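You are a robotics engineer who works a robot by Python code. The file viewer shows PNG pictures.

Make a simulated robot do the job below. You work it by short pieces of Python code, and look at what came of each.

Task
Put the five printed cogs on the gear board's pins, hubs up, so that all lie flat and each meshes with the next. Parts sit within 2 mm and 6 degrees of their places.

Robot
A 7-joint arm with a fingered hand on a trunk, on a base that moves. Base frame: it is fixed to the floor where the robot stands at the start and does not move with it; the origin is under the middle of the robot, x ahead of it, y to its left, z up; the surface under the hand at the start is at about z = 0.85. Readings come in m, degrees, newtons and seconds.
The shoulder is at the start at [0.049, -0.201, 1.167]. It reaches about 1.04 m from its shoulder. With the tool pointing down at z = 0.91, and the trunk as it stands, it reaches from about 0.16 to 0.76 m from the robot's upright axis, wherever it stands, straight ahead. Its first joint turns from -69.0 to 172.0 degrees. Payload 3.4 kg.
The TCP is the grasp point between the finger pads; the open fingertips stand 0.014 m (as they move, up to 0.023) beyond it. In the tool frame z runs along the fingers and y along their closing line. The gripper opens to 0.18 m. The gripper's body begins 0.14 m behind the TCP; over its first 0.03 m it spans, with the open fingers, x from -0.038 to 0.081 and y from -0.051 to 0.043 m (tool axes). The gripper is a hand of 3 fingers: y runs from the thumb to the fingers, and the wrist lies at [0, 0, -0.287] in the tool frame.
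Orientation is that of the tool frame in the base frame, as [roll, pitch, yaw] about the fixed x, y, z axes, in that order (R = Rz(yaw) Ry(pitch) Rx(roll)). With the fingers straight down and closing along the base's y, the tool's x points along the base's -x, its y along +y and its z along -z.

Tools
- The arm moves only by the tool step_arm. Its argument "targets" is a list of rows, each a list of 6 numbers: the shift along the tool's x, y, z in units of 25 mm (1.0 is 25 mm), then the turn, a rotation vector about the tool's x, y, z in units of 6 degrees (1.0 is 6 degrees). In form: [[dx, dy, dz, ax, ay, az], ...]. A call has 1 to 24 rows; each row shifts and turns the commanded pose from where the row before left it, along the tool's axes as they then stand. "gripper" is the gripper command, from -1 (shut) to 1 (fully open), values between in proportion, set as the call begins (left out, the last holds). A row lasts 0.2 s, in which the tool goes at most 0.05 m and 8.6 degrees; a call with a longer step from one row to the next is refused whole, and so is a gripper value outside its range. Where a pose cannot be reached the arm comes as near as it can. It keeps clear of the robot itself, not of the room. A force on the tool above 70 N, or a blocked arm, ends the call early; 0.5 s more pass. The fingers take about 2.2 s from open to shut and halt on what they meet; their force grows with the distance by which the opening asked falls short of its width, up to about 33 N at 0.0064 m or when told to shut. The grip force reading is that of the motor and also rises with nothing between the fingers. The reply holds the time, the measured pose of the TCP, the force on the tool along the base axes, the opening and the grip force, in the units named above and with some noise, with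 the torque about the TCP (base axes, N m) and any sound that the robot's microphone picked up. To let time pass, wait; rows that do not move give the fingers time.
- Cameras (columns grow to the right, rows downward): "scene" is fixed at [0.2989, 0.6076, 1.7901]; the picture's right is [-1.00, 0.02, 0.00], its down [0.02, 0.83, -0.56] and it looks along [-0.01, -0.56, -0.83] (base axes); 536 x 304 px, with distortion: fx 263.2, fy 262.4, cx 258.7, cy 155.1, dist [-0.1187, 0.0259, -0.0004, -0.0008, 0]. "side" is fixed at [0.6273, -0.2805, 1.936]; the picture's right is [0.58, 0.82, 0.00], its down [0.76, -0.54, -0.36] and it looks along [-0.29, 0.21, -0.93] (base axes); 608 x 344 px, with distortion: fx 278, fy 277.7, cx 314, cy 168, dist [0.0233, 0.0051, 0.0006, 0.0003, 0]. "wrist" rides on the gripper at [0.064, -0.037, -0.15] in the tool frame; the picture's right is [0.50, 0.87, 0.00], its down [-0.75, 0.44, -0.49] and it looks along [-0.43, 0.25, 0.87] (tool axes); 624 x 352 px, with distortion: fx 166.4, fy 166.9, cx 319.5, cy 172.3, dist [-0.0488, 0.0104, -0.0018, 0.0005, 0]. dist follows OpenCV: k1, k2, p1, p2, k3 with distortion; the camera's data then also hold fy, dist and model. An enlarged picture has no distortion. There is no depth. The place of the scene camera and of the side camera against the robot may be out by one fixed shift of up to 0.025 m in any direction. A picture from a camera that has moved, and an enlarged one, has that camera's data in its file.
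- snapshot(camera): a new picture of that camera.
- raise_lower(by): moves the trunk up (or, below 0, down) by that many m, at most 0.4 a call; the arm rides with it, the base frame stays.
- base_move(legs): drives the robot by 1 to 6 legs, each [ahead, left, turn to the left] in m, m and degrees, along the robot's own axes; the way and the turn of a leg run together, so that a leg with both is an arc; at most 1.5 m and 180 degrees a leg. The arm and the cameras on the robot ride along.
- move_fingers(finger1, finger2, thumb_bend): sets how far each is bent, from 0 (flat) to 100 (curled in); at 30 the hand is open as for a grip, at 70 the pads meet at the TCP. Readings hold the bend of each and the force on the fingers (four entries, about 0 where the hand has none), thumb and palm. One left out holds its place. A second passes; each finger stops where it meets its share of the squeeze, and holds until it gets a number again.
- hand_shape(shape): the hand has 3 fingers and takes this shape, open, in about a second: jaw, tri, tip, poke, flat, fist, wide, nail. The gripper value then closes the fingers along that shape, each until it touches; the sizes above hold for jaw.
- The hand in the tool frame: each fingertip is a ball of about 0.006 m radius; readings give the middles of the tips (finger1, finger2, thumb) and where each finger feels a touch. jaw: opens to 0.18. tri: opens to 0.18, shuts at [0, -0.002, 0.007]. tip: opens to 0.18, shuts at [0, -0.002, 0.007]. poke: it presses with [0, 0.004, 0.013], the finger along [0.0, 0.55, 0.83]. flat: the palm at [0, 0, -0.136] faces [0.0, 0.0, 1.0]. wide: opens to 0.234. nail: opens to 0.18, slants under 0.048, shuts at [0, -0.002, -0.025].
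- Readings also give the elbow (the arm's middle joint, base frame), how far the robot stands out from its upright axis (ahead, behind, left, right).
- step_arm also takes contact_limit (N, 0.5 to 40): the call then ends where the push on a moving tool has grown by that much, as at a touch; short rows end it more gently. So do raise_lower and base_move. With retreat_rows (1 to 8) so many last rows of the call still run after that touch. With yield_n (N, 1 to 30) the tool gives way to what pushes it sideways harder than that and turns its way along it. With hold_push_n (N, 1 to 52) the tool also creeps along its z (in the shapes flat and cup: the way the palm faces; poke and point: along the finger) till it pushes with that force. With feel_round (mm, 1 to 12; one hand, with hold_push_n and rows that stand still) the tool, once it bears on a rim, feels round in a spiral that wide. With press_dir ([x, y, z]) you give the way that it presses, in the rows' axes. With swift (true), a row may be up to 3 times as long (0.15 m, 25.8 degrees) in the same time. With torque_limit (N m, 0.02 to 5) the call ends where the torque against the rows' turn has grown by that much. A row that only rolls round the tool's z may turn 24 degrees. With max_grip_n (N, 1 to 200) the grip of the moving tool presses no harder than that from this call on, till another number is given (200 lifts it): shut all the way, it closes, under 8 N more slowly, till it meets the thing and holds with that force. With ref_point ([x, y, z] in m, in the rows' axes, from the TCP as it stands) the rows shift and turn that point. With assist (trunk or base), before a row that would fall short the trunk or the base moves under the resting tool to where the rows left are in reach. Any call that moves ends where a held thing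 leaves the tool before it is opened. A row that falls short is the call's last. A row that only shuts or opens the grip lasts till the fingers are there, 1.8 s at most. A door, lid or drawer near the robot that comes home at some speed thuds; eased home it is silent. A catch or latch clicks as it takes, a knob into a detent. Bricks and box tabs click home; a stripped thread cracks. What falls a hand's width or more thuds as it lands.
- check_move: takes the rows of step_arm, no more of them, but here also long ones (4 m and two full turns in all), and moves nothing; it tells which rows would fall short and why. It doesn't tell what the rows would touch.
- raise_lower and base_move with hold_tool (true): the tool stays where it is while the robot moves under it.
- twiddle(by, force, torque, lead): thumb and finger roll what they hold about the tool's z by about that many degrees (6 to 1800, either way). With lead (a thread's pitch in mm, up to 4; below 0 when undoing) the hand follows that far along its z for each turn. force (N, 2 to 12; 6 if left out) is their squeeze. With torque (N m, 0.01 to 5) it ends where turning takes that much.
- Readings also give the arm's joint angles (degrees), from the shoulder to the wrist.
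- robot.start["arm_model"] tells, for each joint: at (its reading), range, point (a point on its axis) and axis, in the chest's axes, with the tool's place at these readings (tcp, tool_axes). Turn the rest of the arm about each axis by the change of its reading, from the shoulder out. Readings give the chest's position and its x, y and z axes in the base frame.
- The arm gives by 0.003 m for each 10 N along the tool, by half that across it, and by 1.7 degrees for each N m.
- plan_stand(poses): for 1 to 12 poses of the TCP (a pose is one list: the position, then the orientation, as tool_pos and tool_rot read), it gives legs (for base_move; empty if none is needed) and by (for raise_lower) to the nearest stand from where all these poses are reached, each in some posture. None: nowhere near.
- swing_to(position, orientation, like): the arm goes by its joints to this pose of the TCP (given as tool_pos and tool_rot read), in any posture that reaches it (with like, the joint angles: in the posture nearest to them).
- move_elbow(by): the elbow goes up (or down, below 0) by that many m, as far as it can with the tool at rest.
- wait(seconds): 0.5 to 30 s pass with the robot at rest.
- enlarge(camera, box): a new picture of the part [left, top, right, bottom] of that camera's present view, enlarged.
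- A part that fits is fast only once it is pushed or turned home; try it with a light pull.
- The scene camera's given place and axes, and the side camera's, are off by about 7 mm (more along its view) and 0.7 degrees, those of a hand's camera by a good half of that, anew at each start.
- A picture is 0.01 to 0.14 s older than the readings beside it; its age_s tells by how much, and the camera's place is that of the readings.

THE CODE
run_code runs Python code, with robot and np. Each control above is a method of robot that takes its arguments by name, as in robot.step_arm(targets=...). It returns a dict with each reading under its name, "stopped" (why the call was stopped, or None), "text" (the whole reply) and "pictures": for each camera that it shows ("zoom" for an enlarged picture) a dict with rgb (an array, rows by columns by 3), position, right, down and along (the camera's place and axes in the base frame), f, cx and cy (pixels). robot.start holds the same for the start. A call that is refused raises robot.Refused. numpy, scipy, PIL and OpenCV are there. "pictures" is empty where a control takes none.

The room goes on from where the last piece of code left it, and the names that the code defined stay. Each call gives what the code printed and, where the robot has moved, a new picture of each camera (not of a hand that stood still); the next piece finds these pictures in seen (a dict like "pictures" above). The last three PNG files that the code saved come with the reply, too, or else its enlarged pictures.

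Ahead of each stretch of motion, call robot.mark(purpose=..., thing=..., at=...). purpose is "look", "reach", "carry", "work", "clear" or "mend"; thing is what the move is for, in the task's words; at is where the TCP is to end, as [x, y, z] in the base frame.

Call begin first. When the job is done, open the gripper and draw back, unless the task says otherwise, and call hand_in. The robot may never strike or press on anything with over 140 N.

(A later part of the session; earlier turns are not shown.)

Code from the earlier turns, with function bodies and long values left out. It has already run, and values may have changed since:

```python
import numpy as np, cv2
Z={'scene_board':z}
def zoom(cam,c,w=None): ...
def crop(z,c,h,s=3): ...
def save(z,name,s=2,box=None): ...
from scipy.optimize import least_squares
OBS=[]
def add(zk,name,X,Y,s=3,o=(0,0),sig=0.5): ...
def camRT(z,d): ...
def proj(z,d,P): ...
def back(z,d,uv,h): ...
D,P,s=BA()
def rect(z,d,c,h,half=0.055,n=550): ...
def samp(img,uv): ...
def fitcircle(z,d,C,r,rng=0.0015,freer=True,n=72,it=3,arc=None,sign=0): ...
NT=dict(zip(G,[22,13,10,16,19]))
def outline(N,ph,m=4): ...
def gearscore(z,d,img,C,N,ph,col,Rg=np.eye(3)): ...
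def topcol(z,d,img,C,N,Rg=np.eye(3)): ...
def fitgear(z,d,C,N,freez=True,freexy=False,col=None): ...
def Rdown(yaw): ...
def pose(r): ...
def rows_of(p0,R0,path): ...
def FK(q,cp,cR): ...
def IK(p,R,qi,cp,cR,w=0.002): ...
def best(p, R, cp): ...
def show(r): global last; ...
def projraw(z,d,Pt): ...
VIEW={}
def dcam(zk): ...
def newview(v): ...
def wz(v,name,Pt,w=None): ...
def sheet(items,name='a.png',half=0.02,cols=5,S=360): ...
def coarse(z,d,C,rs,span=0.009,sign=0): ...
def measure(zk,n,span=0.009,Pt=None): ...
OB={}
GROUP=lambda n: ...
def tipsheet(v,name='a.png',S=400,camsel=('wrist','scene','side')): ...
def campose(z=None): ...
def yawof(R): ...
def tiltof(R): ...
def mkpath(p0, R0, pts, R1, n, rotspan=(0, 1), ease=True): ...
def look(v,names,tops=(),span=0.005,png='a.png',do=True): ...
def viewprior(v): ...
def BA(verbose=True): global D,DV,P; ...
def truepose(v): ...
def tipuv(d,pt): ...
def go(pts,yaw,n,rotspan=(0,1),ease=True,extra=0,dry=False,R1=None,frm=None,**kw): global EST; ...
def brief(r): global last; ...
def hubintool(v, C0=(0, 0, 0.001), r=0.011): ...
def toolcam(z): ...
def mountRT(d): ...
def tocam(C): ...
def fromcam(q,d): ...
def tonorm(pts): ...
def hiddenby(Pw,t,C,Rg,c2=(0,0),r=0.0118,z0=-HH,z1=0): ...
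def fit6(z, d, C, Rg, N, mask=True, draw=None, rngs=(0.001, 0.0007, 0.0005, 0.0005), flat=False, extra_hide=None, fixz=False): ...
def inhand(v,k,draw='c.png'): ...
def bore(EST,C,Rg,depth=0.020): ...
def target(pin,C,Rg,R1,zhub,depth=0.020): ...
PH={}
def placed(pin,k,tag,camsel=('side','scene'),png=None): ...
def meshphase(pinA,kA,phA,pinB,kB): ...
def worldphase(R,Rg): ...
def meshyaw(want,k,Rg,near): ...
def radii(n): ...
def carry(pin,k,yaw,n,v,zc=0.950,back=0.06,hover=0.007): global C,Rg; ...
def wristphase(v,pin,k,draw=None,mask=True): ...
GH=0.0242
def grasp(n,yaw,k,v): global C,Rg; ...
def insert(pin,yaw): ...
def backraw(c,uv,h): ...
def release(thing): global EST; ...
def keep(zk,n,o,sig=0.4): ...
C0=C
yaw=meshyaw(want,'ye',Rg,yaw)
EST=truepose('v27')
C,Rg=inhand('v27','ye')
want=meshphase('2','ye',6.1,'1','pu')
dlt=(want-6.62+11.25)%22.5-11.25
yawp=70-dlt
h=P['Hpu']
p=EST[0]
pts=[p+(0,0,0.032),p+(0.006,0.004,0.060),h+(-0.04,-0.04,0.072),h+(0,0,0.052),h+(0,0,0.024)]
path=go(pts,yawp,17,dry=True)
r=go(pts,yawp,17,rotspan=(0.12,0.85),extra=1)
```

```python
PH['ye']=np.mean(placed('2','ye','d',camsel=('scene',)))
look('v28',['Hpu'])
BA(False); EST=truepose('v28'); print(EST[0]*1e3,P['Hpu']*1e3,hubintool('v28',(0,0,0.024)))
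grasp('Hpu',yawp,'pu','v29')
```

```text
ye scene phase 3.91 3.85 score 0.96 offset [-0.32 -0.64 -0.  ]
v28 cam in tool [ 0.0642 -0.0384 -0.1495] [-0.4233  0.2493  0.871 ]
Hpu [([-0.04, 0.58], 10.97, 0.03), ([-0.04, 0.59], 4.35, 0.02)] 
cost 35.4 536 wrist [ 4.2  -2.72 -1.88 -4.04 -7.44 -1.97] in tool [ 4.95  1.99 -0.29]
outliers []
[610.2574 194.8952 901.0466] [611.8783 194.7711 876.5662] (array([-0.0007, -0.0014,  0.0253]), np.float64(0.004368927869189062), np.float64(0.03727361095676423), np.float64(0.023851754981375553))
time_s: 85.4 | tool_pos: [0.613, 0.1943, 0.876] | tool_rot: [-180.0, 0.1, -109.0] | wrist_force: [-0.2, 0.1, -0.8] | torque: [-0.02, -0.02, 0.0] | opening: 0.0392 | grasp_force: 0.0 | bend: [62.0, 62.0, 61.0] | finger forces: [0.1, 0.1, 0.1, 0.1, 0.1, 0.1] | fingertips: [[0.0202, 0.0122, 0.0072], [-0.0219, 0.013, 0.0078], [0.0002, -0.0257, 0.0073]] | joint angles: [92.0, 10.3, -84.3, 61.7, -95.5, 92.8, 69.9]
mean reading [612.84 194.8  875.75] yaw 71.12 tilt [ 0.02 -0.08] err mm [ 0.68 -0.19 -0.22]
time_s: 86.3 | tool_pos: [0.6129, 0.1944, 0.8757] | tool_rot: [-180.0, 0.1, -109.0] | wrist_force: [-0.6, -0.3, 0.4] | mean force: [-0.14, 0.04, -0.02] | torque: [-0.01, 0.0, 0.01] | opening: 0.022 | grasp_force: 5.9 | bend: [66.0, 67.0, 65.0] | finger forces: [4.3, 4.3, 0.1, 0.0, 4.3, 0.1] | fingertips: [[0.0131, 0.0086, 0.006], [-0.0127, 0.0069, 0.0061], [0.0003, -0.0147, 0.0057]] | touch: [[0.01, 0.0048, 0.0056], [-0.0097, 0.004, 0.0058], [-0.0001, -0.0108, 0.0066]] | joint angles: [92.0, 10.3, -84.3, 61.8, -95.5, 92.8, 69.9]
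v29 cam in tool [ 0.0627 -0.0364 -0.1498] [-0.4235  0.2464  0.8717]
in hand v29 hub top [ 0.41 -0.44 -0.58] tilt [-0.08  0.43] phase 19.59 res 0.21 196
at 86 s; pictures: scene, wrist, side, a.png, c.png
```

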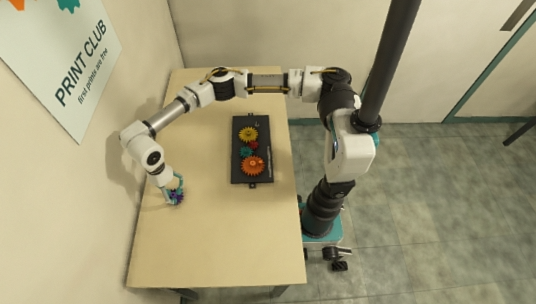

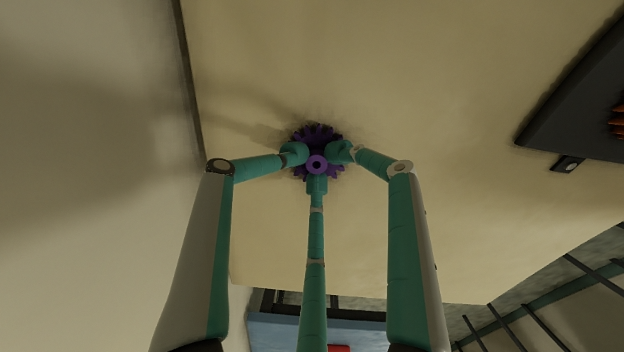

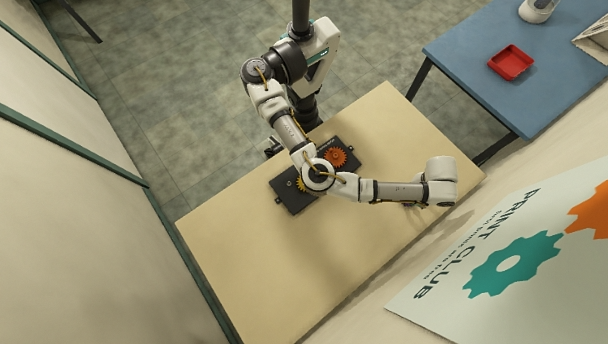

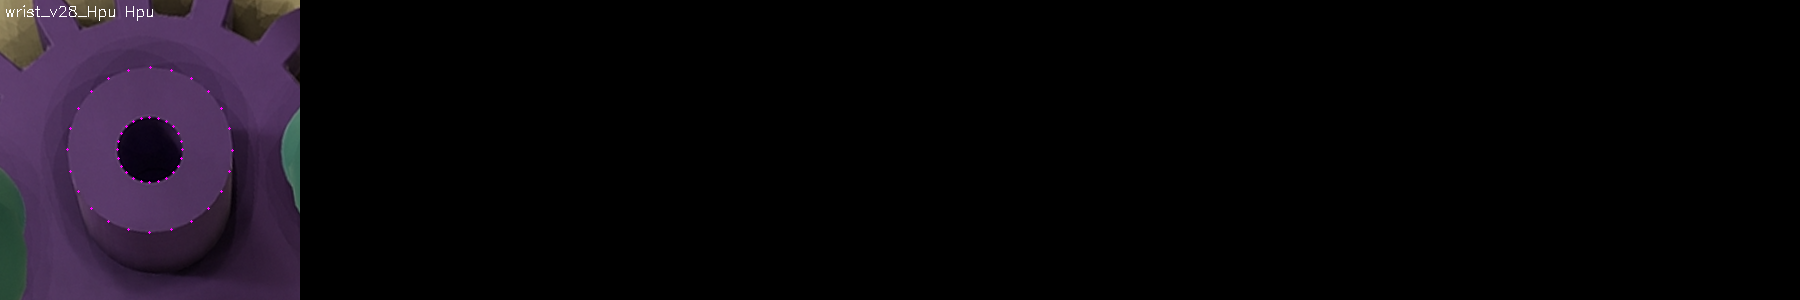

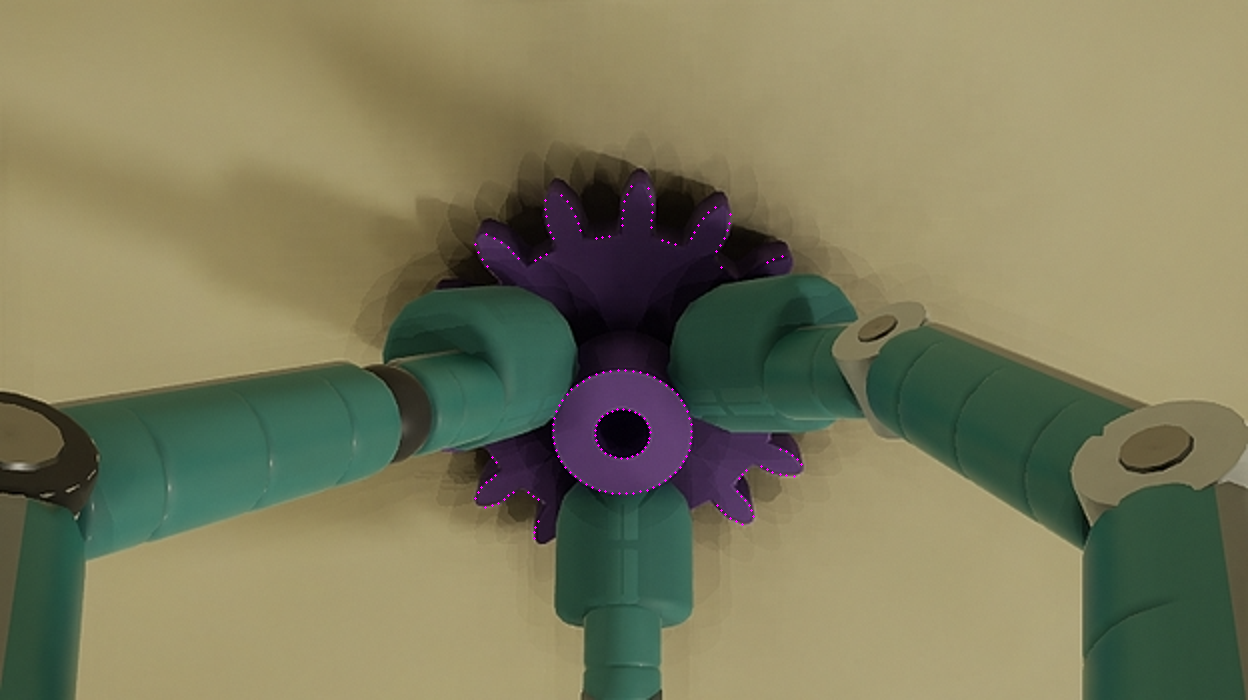

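```python
want=meshphase('2','ye',PH['ye'],'1','pu'); yaw=meshyaw(want,'pu',Rg,72); print(want,yaw)
robot.mark(purpose='carry',thing='purple cog',at=[float(v) for v in P['W1']+(0,0,GH-0.001)])
pts=carry('1','pu',yaw,23,'v30',zc=0.950,back=0.05)
r=go(pts,yaw,23,rotspan=(0.1,0.85),extra=1)
if not r['stopped']:
    P['G2']=P['W2']+(0,0,GH)
    look('v30',['G2','G3','G4','G5'])
    BA(False); EST=truepose('v30'); C,Rg=inhand('v30','pu')
    print(EST[0]*1e3,yawof(EST[1]),tiltof(EST[1]),'bore - pin',(bore(EST,C,Rg)-P['T1'])*1e3,meshyaw(want,'pu',Rg,yaw))
```

```text
8.16088066535697 72.75094582466573
max step mm 24.995996438067458 deg 0.10072006295513125
every row is in reach
fingertips at the last pose, as now bent (base frame): [[0.282, -0.164, 0.912], [0.291, -0.139, 0.912], [0.308, -0.158, 0.912]]
time_s: 91.4 | tool_pos: [0.2935, -0.1547, 0.9185] | tool_rot: [179.7, 0.1, -107.4] | wrist_force: [0.1, 0.6, 0.3] | torque: [0.02, 0.0, 0.01] | opening: 0.0221 | grasp_force: 6.2 | bend: [67.0, 67.0, 65.0] | finger forces: [4.4, 4.0, 0.0, 0.0, 5.1, 0.0] | fingertips: [[0.0129, 0.007, 0.0059], [-0.0134, 0.0057, 0.0058], [0.0003, -0.0147, 0.0057]] | touch: [[0.0102, 0.0039, 0.0061], [-0.0097, 0.0037, 0.0056], [0.0001, -0.0113, 0.0057]] | joint angles: [88.3, 84.6, -75.4, 135.1, -85.2, 96.0, 68.0]
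mean reading [ 294.15 -154.74  918.45] yaw 72.52 tilt [-0.06  0.07] err mm [ 1.57 -2.03 -0.24]
v30 cam in tool [ 0.0637 -0.0376 -0.1501] [-0.4259  0.2423  0.8717]
G2 [([0.72, 0.83], 11.0, 0.04), ([0.73, 0.83], 4.37, 0.02)] 
G3 [([1.34, 0.73], 11.0, 0.04), ([1.32, 0.74], 4.35, 0.04)] 
G4 [([1.26, 0.7], 11.0, 0.04), ([1.27, 0.72], 4.35, 0.05)] 
G5 [([1.34, 0.7], 11.01, 0.07), ([1.34, 0.59], 4.32, 0.07)] 
cost 37.0 553 wrist [ 4.21 -2.71 -1.88 -3.99 -7.43 -1.95] in tool [ 4.95  2.   -0.3 ]
outliers []
in hand v30 hub top [ 0.63 -1.31 -0.93] tilt [-0.32 -0.29] phase 18.85 res 0.18 197
[ 293.7514 -155.3081  918.2534] 72.57714390697163 [-0.1663  0.0984] bore - pin [ 1.6196 -3.097  11.0985] 72.01075352655137
at 91 s; pictures: scene, wrist, side, a.png, c.png
```

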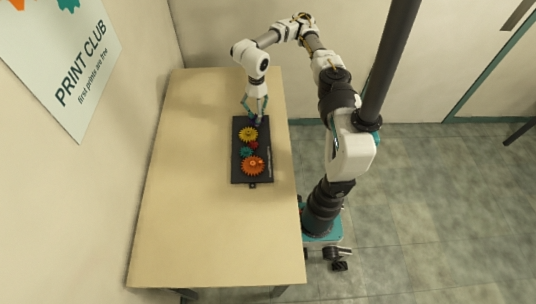

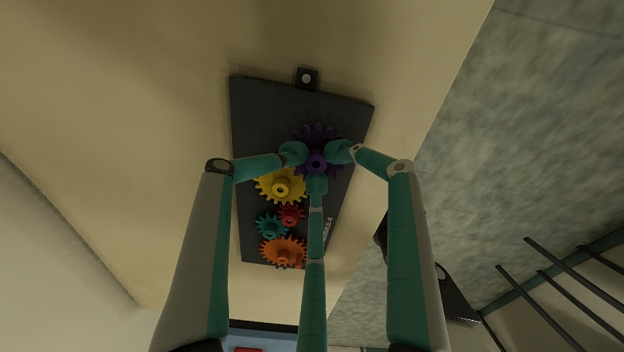

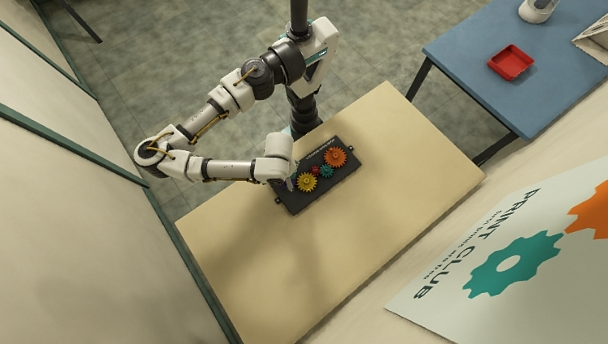

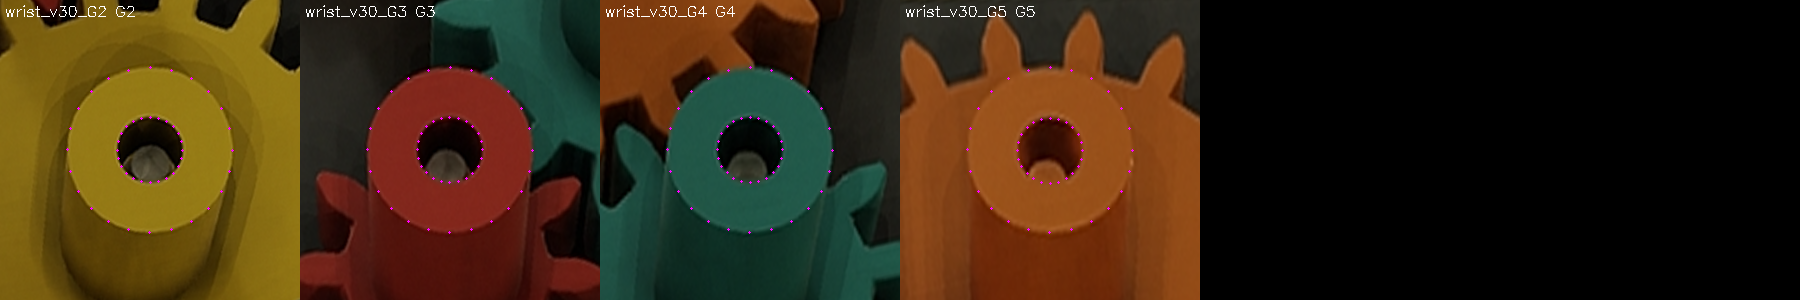

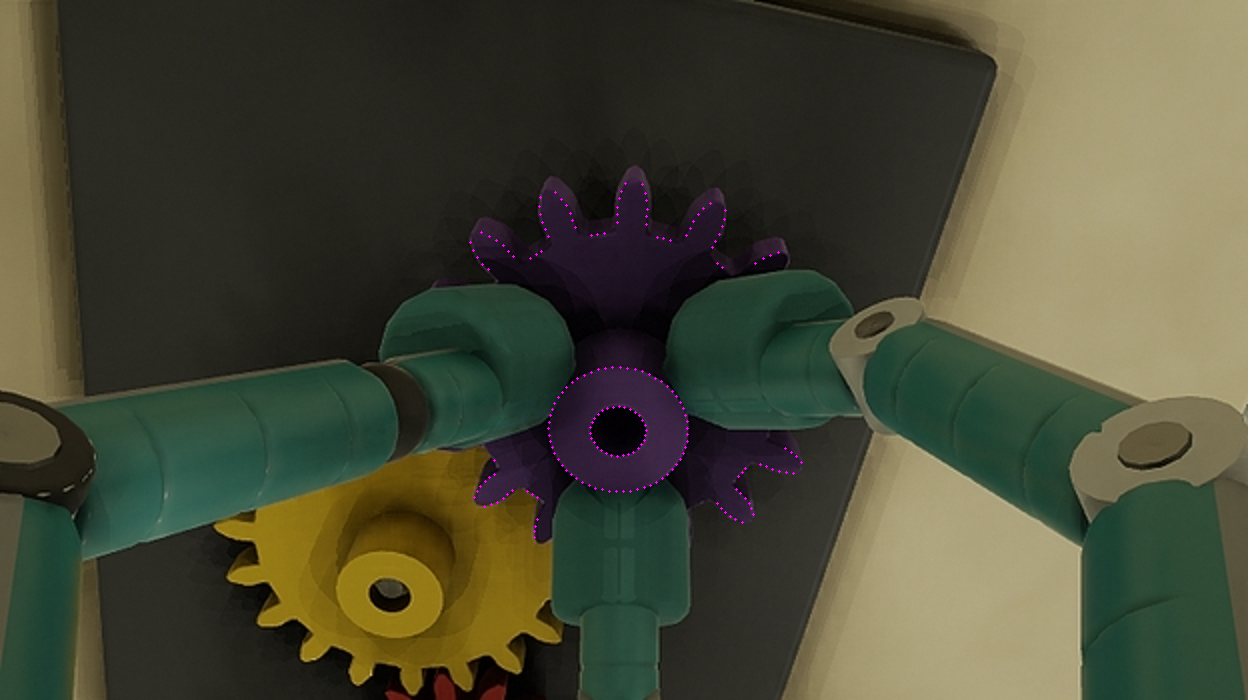

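```python
def radii(n): return {'H':[0.011,0.0043],'G':[0.011,0.0043],'W':[0.009],'T':[0.0026],'S':[0.0045]}[n[0]]
P['S1']=np.array([0.3225,-0.228,0.858])
for c,zk,n,u,v,s_ in OBS:
    if n=='S1': OB[(zk,n)]=(np.array([u,v]),0.8)
BA(False); print(P['S1'])
zk=wz('v30','S1',P['S1']); C_,r_,e_=fitcircle(Z[zk],dcam(zk),coarse(Z[zk],dcam(zk),P['S1'],[0.0045],0.003,-1),0.0045,rng=0.001,sign=-1); print((C_-P['S1'])*1e3,r_,e_)
keep(zk,'S1',[(C_,r_,e_)],0.6); BA(False); EST=truepose('v30'); print((bore(EST,C,Rg)-P['T1'])*1e3)
PH['ye']=np.mean(placed('2','ye','e')); want=meshphase('2','ye',PH['ye'],'1','pu')
yaw=meshyaw(want,'pu',Rg,72)
t=target('1',C,Rg,Rdown(yaw),P['T1'][2]+GH+0.002)
r=go([t],yaw,3,contact_limit=3)
look('v31',['G2','G3','G4','G5'])
zk=wz('v31','S1',P['S1']); o=fitcircle(Z[zk],dcam(zk),coarse(Z[zk],dcam(zk),P['S1'],[r_],0.003,-1),r_,rng=0.001,sign=-1); print(o); keep(zk,'S1',[o],0.6)
BA(False); EST=truepose('v31'); C,Rg=inhand('v31','pu'); print(EST[0]*1e3,t*1e3,'bore - pin',(bore(EST,C,Rg)-P['T1'])*1e3)
```

```text
cost 37.1 560 wrist [ 4.21 -2.71 -1.88 -3.99 -7.43 -1.95] in tool [ 4.95  2.01 -0.3 ]
outliers []
[ 0.3223 -0.2274  0.8585]
[-0.1709 -0.1136  0.    ] 0.004846886227527262 0.04009258116796578
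cost 37.2 562 wrist [ 4.21 -2.71 -1.88 -3.99 -7.43 -1.97] in tool [ 4.95  2.   -0.3 ]
outliers []
[ 1.6751 -3.0289 11.0367]
ye side phase 3.63 3.73 score 0.99 offset [-0.51  0.25 -0.  ]
ye scene phase 3.88 3.86 score 0.96 offset [-0.32 -0.65 -0.  ]
time_s: 92.7 | tool_pos: [0.2921, -0.1508, 0.9144] | tool_rot: [179.8, 0.0, -107.4] | wrist_force: [-0.7, 0.4, -0.5] | torque: [-0.01, -0.01, -0.03] | opening: 0.0221 | grasp_force: 5.9 | bend: [67.0, 67.0, 65.0] | finger forces: [4.4, 4.0, 0.1, 0.0, 5.0, 0.0] | fingertips: [[0.0129, 0.007, 0.0059], [-0.0134, 0.0057, 0.0058], [0.0003, -0.0147, 0.0057]] | touch: [[0.0098, 0.0045, 0.006], [-0.0091, 0.0042, 0.0061], [0.0, -0.0108, 0.006]] | joint angles: [87.7, 84.1, -75.7, 135.8, -85.8, 95.4, 69.1]
mean reading [ 292.02 -150.68  914.82] yaw 72.54 tilt [-0.15  0.16] err mm [-0.08  1.52  1.47]
v31 cam in tool [ 0.0642 -0.0367 -0.1507] [-0.4283  0.2456  0.8696]
G2 [([0.36, 1.6], 11.12, 0.03), ([0.37, 1.58], 4.42, 0.02)] 
G3 [([0.25, 2.4], 11.12, 0.05), ([0.25, 2.38], 4.41, 0.05)] 
G4 [([0.53, 2.87], 11.15, 0.05), ([0.54, 2.88], 4.4, 0.04)] 
G5 [([0.28, 3.73], 11.08, 0.06), ([0.27, 3.77], 4.35, 0.07)] 
(array([ 0.3222, -0.2274,  0.8584]), np.float64(0.004891556431000599), np.float64(0.04902401276481419))
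cost 39.0 578 wrist [ 4.21 -2.7  -1.87 -3.94 -7.4  -1.96] in tool [ 4.94  2.01 -0.3 ]
outliers []
in hand v31 hub top [ 0.6  -1.3  -0.89] tilt [-0.39 -0.27] phase 18.84 res 0.19 197
[ 291.9439 -150.6676  913.4873] [ 292.105  -152.1999  913.3521] bore - pin [-0.1924  1.5338  6.2369]
at 93 s; pictures: scene, wrist, side, a.png, c.png
```

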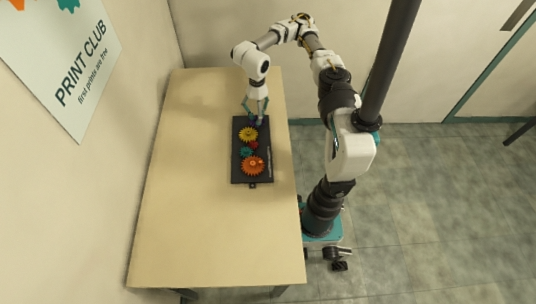

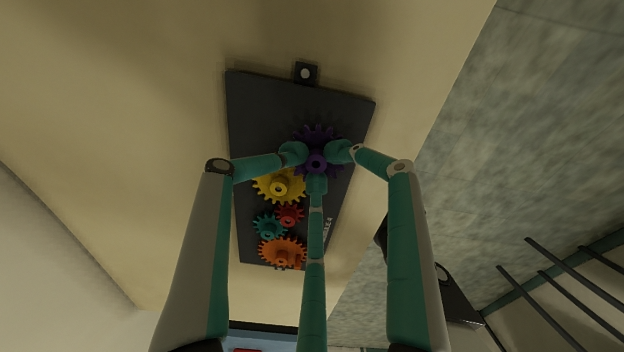

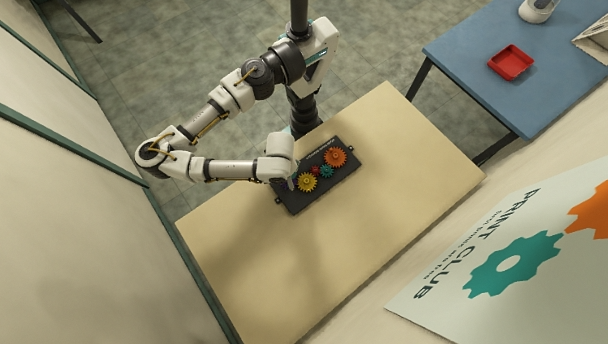

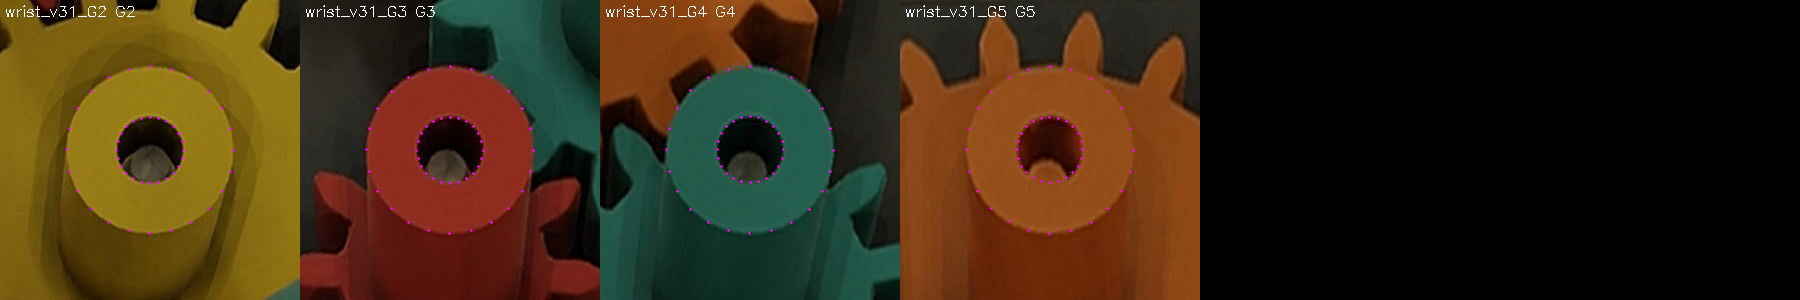

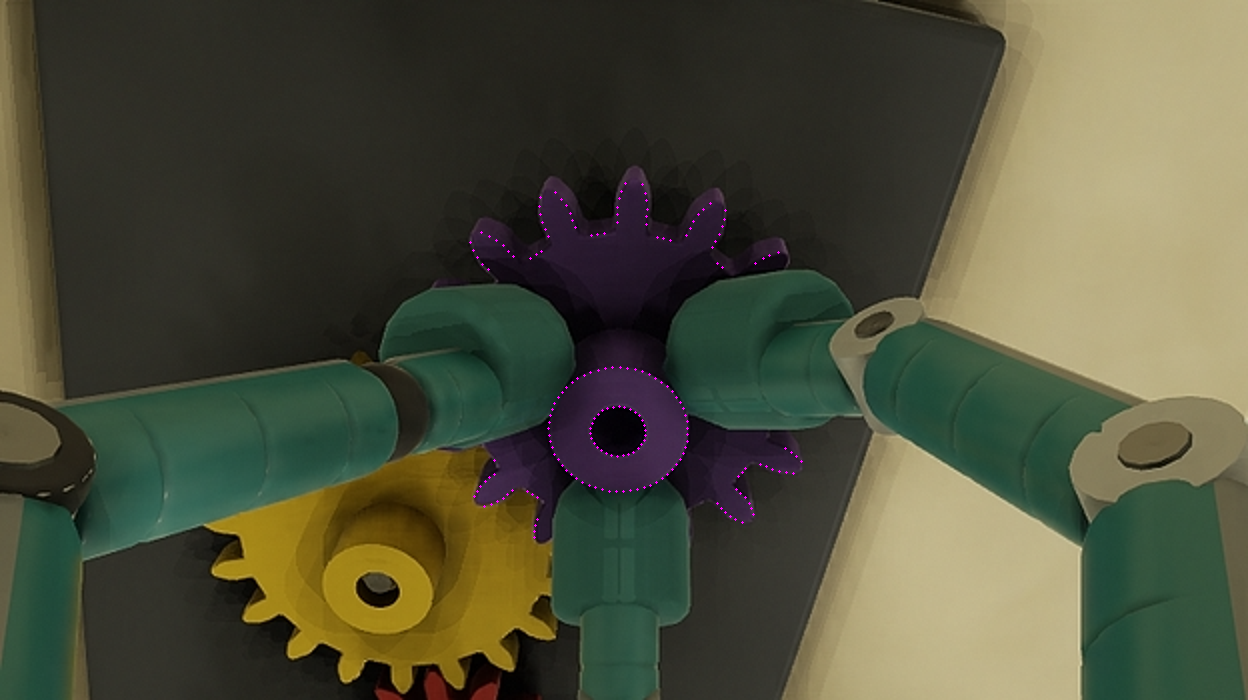

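```python
yaw=meshyaw(want,'pu',Rg,72); R1=Rdown(yaw)
t2=target('1',C,Rg,R1,P['W1'][2]+GH-0.0015); p0,R0=EST
t2[:2]=p0[:2]+0.55*(t2[:2]-p0[:2]); t1=np.r_[t2[:2],p0[2]-0.001]
path=[(t1,R1)]+[(t1+(t2-t1)*s,R1) for s in (0.1,0.26,0.43,0.58,0.72,0.84,0.93,1.0)]
r=robot.step_arm(targets=rows_of(p0,R0,path),contact_limit=4); brief(r)
look('v32',['G2','G3','G4','G5'])
zk=wz('v32','S1',P['S1']); o=fitcircle(Z[zk],dcam(zk),coarse(Z[zk],dcam(zk),P['S1'],[r_],0.003,-1),r_,rng=0.001,sign=-1); keep(zk,'S1',[o],0.6)
BA(False); EST=truepose('v32'); C,Rg=inhand('v32','pu'); print(EST[0]*1e3,'hub top over washer',(bore(EST,C,Rg,0)-P['W1'])*1e3,worldphase(EST[1],Rg)%22.5,want)
```

```text
time_s: 94.9 | tool_pos: [0.292, -0.1516, 0.8892] | tool_rot: [-179.6, 0.2, -108.0] | wrist_force: [0.7, -1.1, 2.6] | torque: [0.01, -0.02, 0.03] | opening: 0.0219 | grasp_force: 6.4 | bend: [66.0, 67.0, 65.0] | finger forces: [4.4, 3.7, 0.0, 0.0, 5.1, 0.1] | fingertips: [[0.0129, 0.007, 0.0059], [-0.0134, 0.0057, 0.0058], [0.0003, -0.0147, 0.0057]] | touch: [[0.0094, 0.0038, 0.006], [-0.0091, 0.0041, 0.0072], [-0.0002, -0.0111, 0.006]] | joint angles: [84.8, 84.9, -77.4, 136.3, -89.6, 92.0, 69.1]
v32 cam in tool [ 0.0636 -0.0369 -0.1496] [-0.4265  0.2471  0.8701]
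G2 [([-0.21, 1.35], 11.0, 0.02), ([-0.2, 1.35], 4.37, 0.02)] 
G3 [([-0.32, 1.53], 11.03, 0.04), ([-0.31, 1.49], 4.38, 0.04)] 
G4 [([-0.15, 1.74], 11.03, 0.06), ([-0.14, 1.77], 4.38, 0.05)] 
G5 [([-0.38, 1.9], 11.05, 0.06), ([-0.36, 1.84], 4.28, 0.07)] 
cost 40.1 594 wrist [ 4.22 -2.7  -1.87 -3.92 -7.4  -1.91] in tool [ 4.94  2.01 -0.3 ]
outliers []
in hand v32 hub top [ 0.54 -1.31 -1.04] tilt [-0.21 -0.61] phase 19.1 res 0.23 199
[ 292.2383 -151.8653  888.3467] hub top over washer [ 0.2995  0.4686 23.7052] 7.946836054747791 8.230806824146867
at 95 s; pictures: scene, wrist, side, a.png, c.png
```

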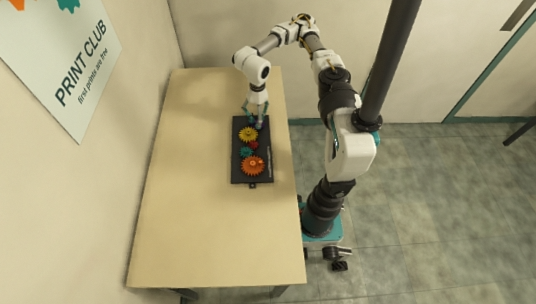

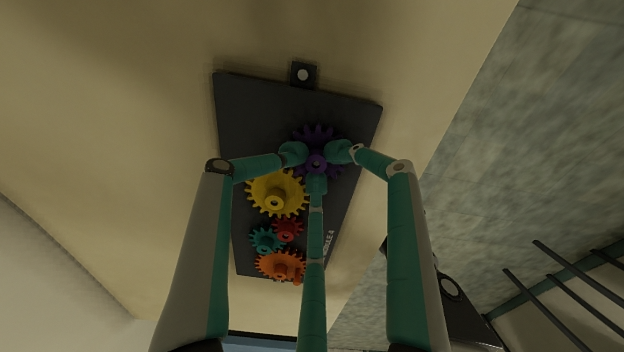

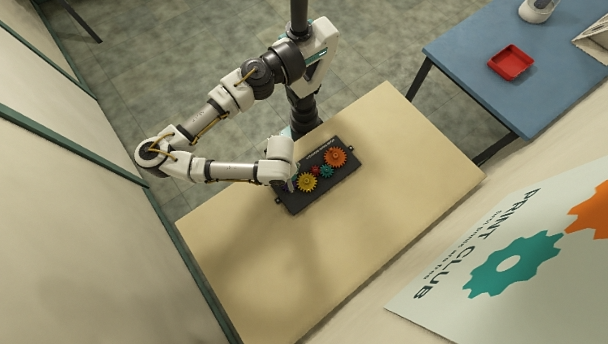

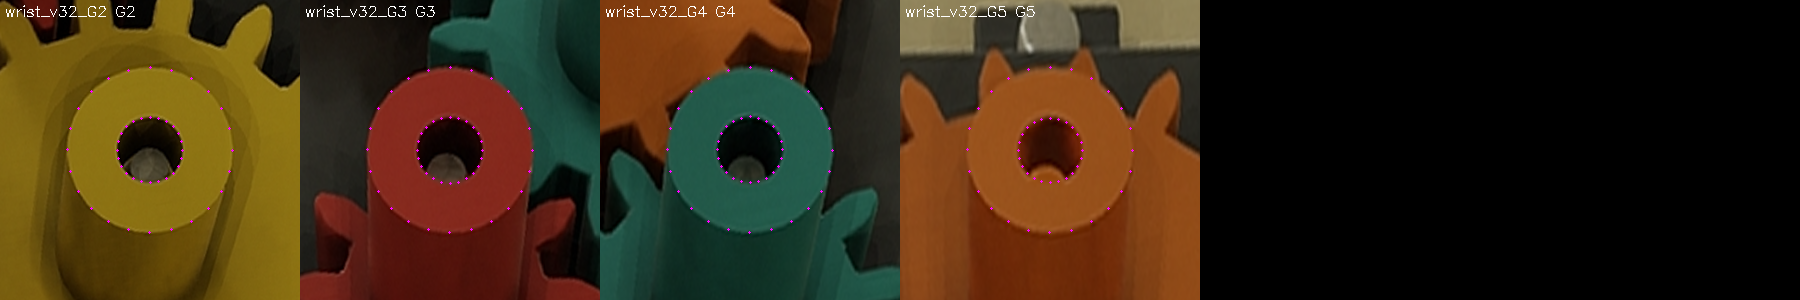

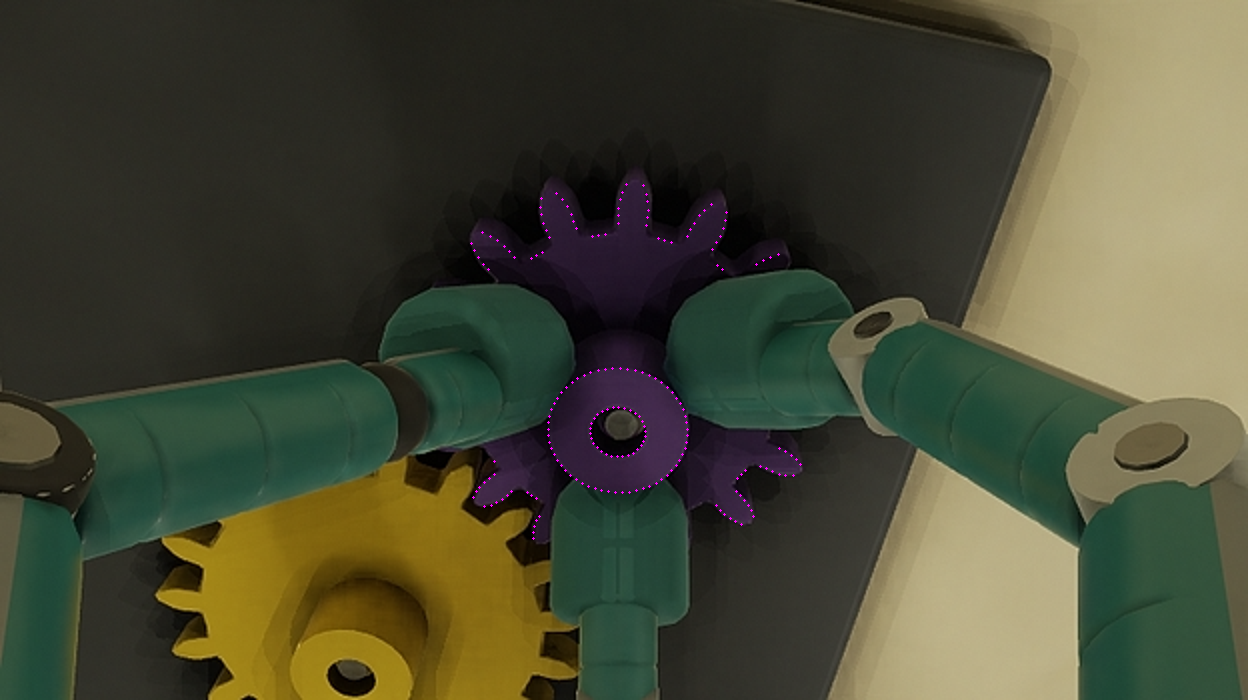

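```python
release('purple cog')
p=EST[0]; end=np.array([0.335,-0.205,1.02])
robot.mark(purpose='clear',thing='purple cog',at=[float(v) for v in end])
path=mkpath(p,EST[1],[p+(0,0,0.05),p+(0.005,-0.005,0.09),end],Rdown(72),11)
rows=rows_of(*EST,path); print(robot.check_move(targets=rows)['text'].split('\n')[0], path[3][0]-p)
brief(robot.step_arm(targets=rows[:4]))
brief(robot.step_arm(targets=rows[4:]+[[0.]*6],gripper=1))
```

```text
time_s: 96.3 | tool_pos: [0.293, -0.1517, 0.8873] | tool_rot: [-179.7, 0.2, -108.0] | wrist_force: [0.1, -0.5, -0.5] | torque: [0.02, 0.0, 0.02] | opening: 0.0365 | grasp_force: 0.1 | bend: [62.0, 61.0, 62.0] | finger forces: [0.1, 0.1, 0.1, 0.0, 0.0, 0.1] | fingertips: [[0.0224, 0.0121, 0.0083], [-0.0219, 0.0126, 0.0083], [-0.0004, -0.0248, 0.0071]] | joint angles: [84.7, 84.9, -77.4, 136.3, -89.6, 91.9, 69.1]
every row is in reach [ 0.0034 -0.0039  0.0515]
time_s: 97.7 | tool_pos: [0.2957, -0.1564, 0.9413] | tool_rot: [-179.6, 0.0, -108.5] | wrist_force: [0.1, 0.8, 0.6] | torque: [0.02, 0.01, -0.02] | opening: 0.0367 | grasp_force: 0.2 | bend: [62.0, 61.0, 62.0] | finger forces: [0.0, 0.0, 0.0, 0.0, 0.0, 0.0] | fingertips: [[0.0224, 0.0121, 0.0083], [-0.0219, 0.0126, 0.0083], [-0.0004, -0.0248, 0.0071]] | joint angles: [89.0, 83.9, -71.9, 134.8, -82.8, 99.0, 69.6]
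time_s: 99.5 | tool_pos: [0.3341, -0.2041, 1.0184] | tool_rot: [179.6, -0.1, -108.4] | wrist_force: [-0.1, 0.2, 0.4] | torque: [-0.04, 0.02, -0.02] | opening: 0.1794 | grasp_force: 0.1 | bend: [30.0, 30.0, 30.0] | finger forces: [0.1, 0.0, 0.1, 0.0, 0.1, 0.0] | fingertips: [[0.0839, 0.0481, 0.0069], [-0.0838, 0.0483, 0.0066], [-0.0004, -0.096, 0.0071]] | joint angles: [94.1, 82.6, -65.4, 121.6, -77.5, 110.3, 59.4]
at 100 s; pictures: scene, wrist, side
```

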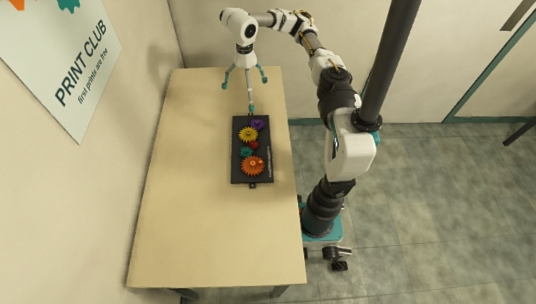

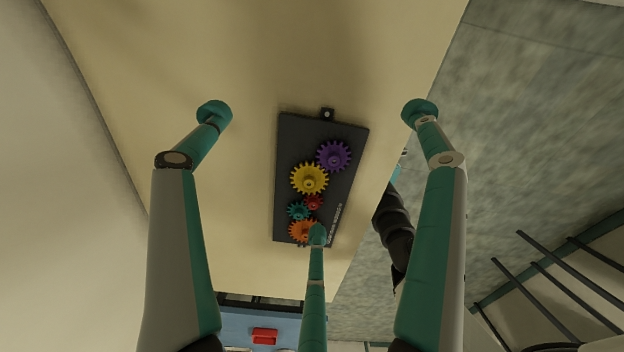

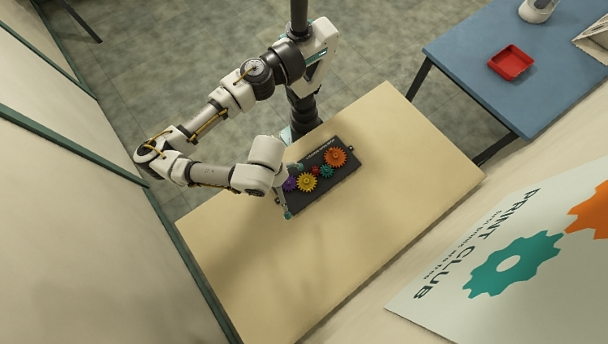

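```python
P['G1']=P['W1']+(0,0,GH)
look('v33',['G2','G3','G4','G5'])
zk=wz('v33','S1',P['S1']); o=fitcircle(Z[zk],dcam(zk),coarse(Z[zk],dcam(zk),P['S1'],[r_],0.003,-1),r_,rng=0.001,sign=-1); keep(zk,'S1',[o],0.6)
BA(False)
order=list(zip('12345',['pu','ye','re','te','or'])); F={}
for pin,k in order:
    wristphase('v33',pin,k,mask=False); F[k]=np.mean(placed(pin,k,'f'))
for (pa,ka),(pb,kb) in zip(order,order[1:]):
    p_=360/NT[kb]; e=(F[kb]-meshphase(pa,ka,F[ka],pb,kb)+p_/2)%p_-p_/2
    print(ka,kb,'mesh error mm at pitch circle',round(np.radians(e)*NT[kb]*2,2))
save(zoom('side',(314,173),110),'a.png',2); save(zoom('scene',(251,149),130),'b.png',2)
save(zoom('wrist',projraw(VIEW['v33'],D['wrist'],P['W3']+(0,-0.02,0.01)),220),'c.png',2)
```

```text
v33 cam in tool [ 0.0644 -0.0363 -0.1513] [-0.4261  0.2446  0.871 ]
G2 [([-0.28, 1.09], 11.02, 0.07), ([-0.31, 1.11], 4.37, 0.05)] 
G3 [([-0.42, 1.37], 11.03, 0.09), ([-0.44, 1.37], 4.35, 0.06)] 
G4 [([-0.39, 1.3], 11.02, 0.07), ([-0.37, 1.26], 4.35, 0.06)] 
G5 [([-0.35, 1.48], 10.96, 0.14), ([-0.43, 1.48], 4.3, 0.08)] 
cost 41.1 610 wrist [ 4.22 -2.7  -1.87 -3.85 -7.43 -1.88] in tool [ 4.94  2.03 -0.3 ]
outliers []
pu on 1 phase 7.99 7.95 hub top - washer [-0.48  1.7  21.01] tilt [-0.03 -0.12] res 0.16
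pu side phase 8.11 8.18 score 0.73 offset [ 0.1   0.24 -0.  ]
pu scene phase 8.08 8.04 score 0.93 offset [ 0.41 -0.73 -0.  ]
ye on 2 phase 3.7 3.8 hub top - washer [-0.56  2.04 21.48] tilt [0.29 0.1 ] res 0.17
ye side phase 3.79 3.75 score 1.0 offset [-0.48  0.23 -0.  ]
ye scene phase 3.94 3.87 score 0.96 offset [-0.31 -0.65 -0.  ]
re on 3 phase 34.56 34.64 hub top - washer [ 0.05  1.4  22.81] tilt [0.19 0.  ] res 0.18
re side phase 34.53 34.73 score 0.76 offset [ 0.  0. -0.]
re scene phase 34.56 34.59 score 0.5 offset [ 0.46 -0.81 -0.  ]
te on 4 phase 11.93 12.08 hub top - washer [-0.18  2.87 21.41] tilt [-0.03  0.11] res 0.19
te side phase 11.99 12.1 score 0.93 offset [-0.36 -0.11 -0.  ]
te scene phase 12.18 12.05 score 0.91 offset [ 0.08 -0.97 -0.  ]
or on 5 phase 0.58 0.86 hub top - washer [ 0.16  2.57 22.22] tilt [0.08 0.12] res 0.05
or side phase 0.75 0.73 score 0.97 offset [ 0.08 -0.05 -0.  ]
or scene phase 0.75 0.74 score 0.98 offset [ 0.42 -0.85 -0.  ]
pu ye mesh error mm at pitch circle -0.05
ye re mesh error mm at pitch circle -1.73
re te mesh error mm at pitch circle 0.03
te or mesh error mm at pitch circle -0.35
at 100 s; pictures: a.png, b.png, c.png
```

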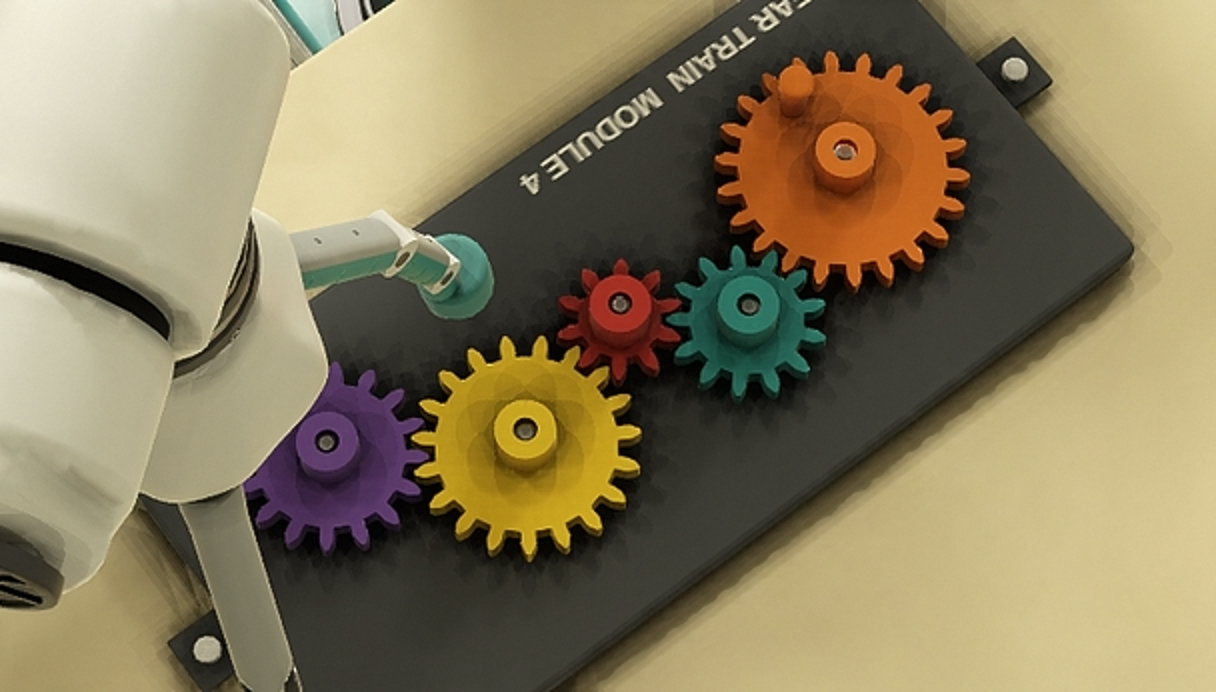

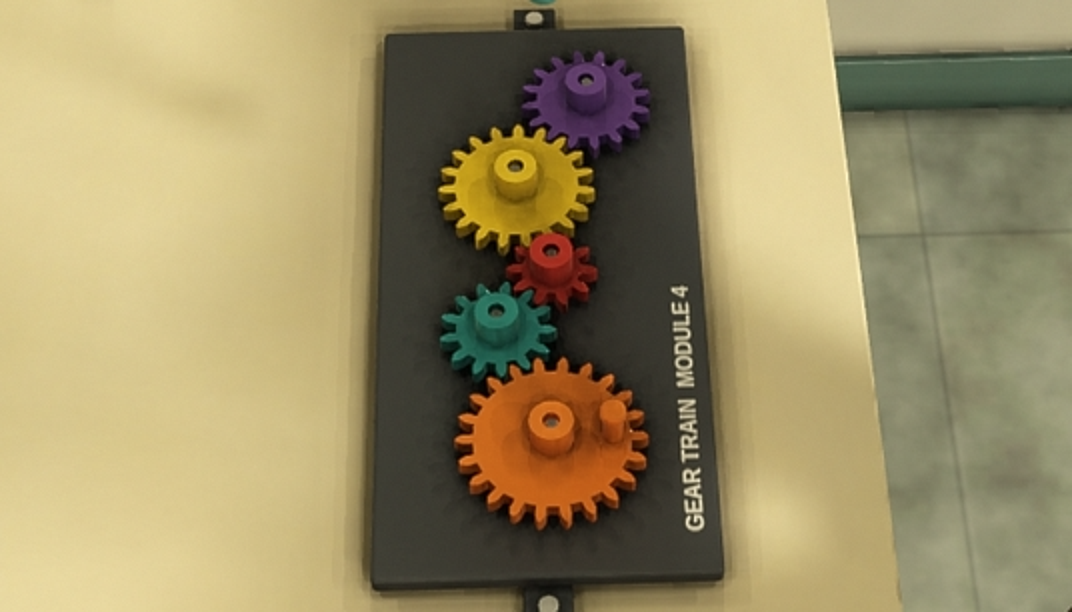

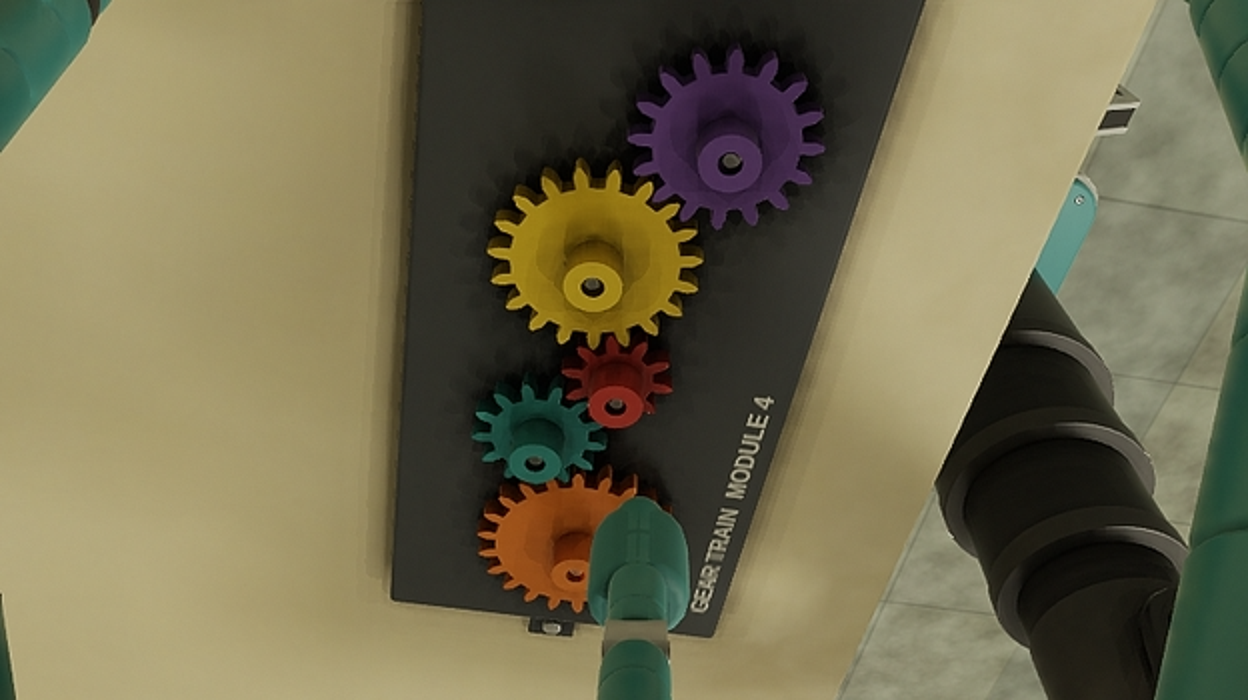

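```python
for pin,k in order:
    obs=[]
    for zk in ['side_f_G'+pin,'scene_f_G'+pin,'wrist_v33_G%sw'%pin]:
        c,rr,e=fitcircle(Z[zk],dcam(zk),P['W'+pin]+(0,0,GH),0.011,rng=0.0012); obs.append((zk,proj(Z[zk],dcam(zk),c)))
    s=least_squares(lambda X:np.concatenate([proj(Z[zk],dcam(zk),X)-uv for zk,uv in obs]),P['W'+pin]+(0,0,GH),x_scale=1e-3)
    print(k,'hub top - washer mm',np.round((s.x-P['W'+pin])*1e3,2),'px',np.round(np.abs(s.fun).max(),2))
z=zoom('wrist',projraw(VIEW['v33'],D['wrist'],(P['W2']+P['W3'])/2+(0,0,0.008)),104); save(z,'c.png',2)
```

```text
pu hub top - washer mm [ 0.4  -0.03 25.03] px 0.24
ye hub top - washer mm [-0.34 -0.05 24.68] px 0.28
re hub top - washer mm [ 0.33 -0.27 24.83] px 0.17
te hub top - washer mm [-0.08 -0.49 24.84] px 0.22
or hub top - washer mm [ 0.54 -0.38 24.71] px 0.26
at 100 s; pictures: c.png
```

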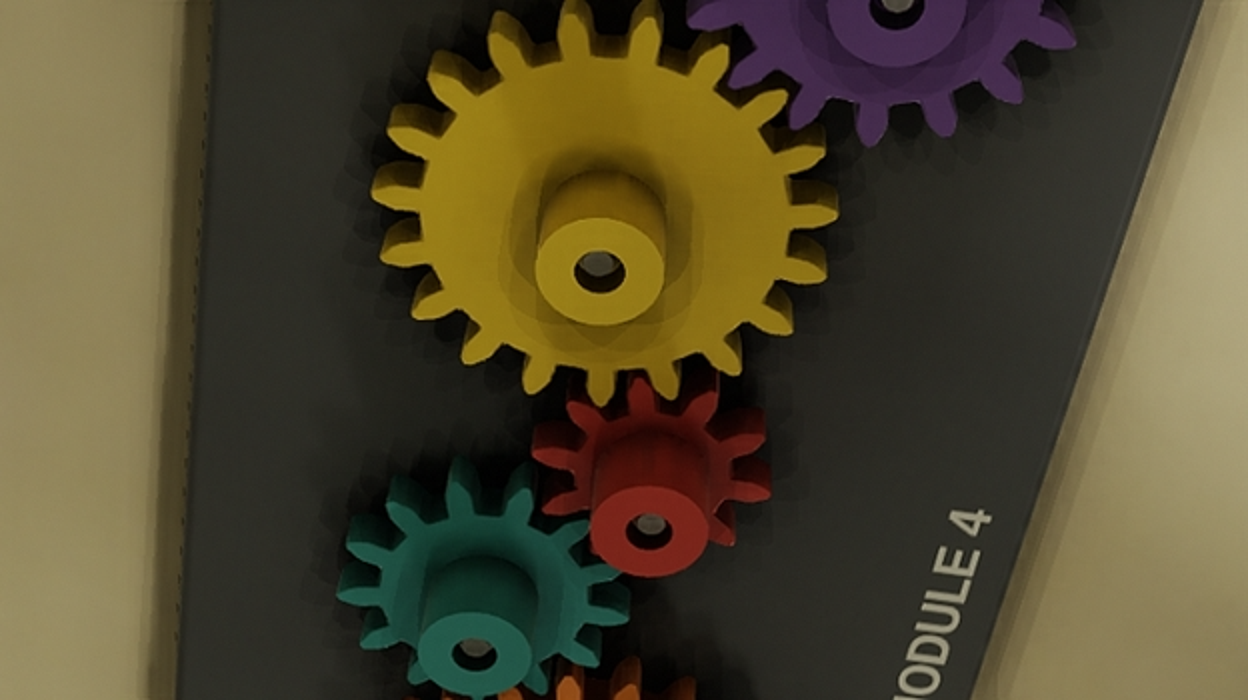

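Request:
hand_in()

```text
Handed in.
```

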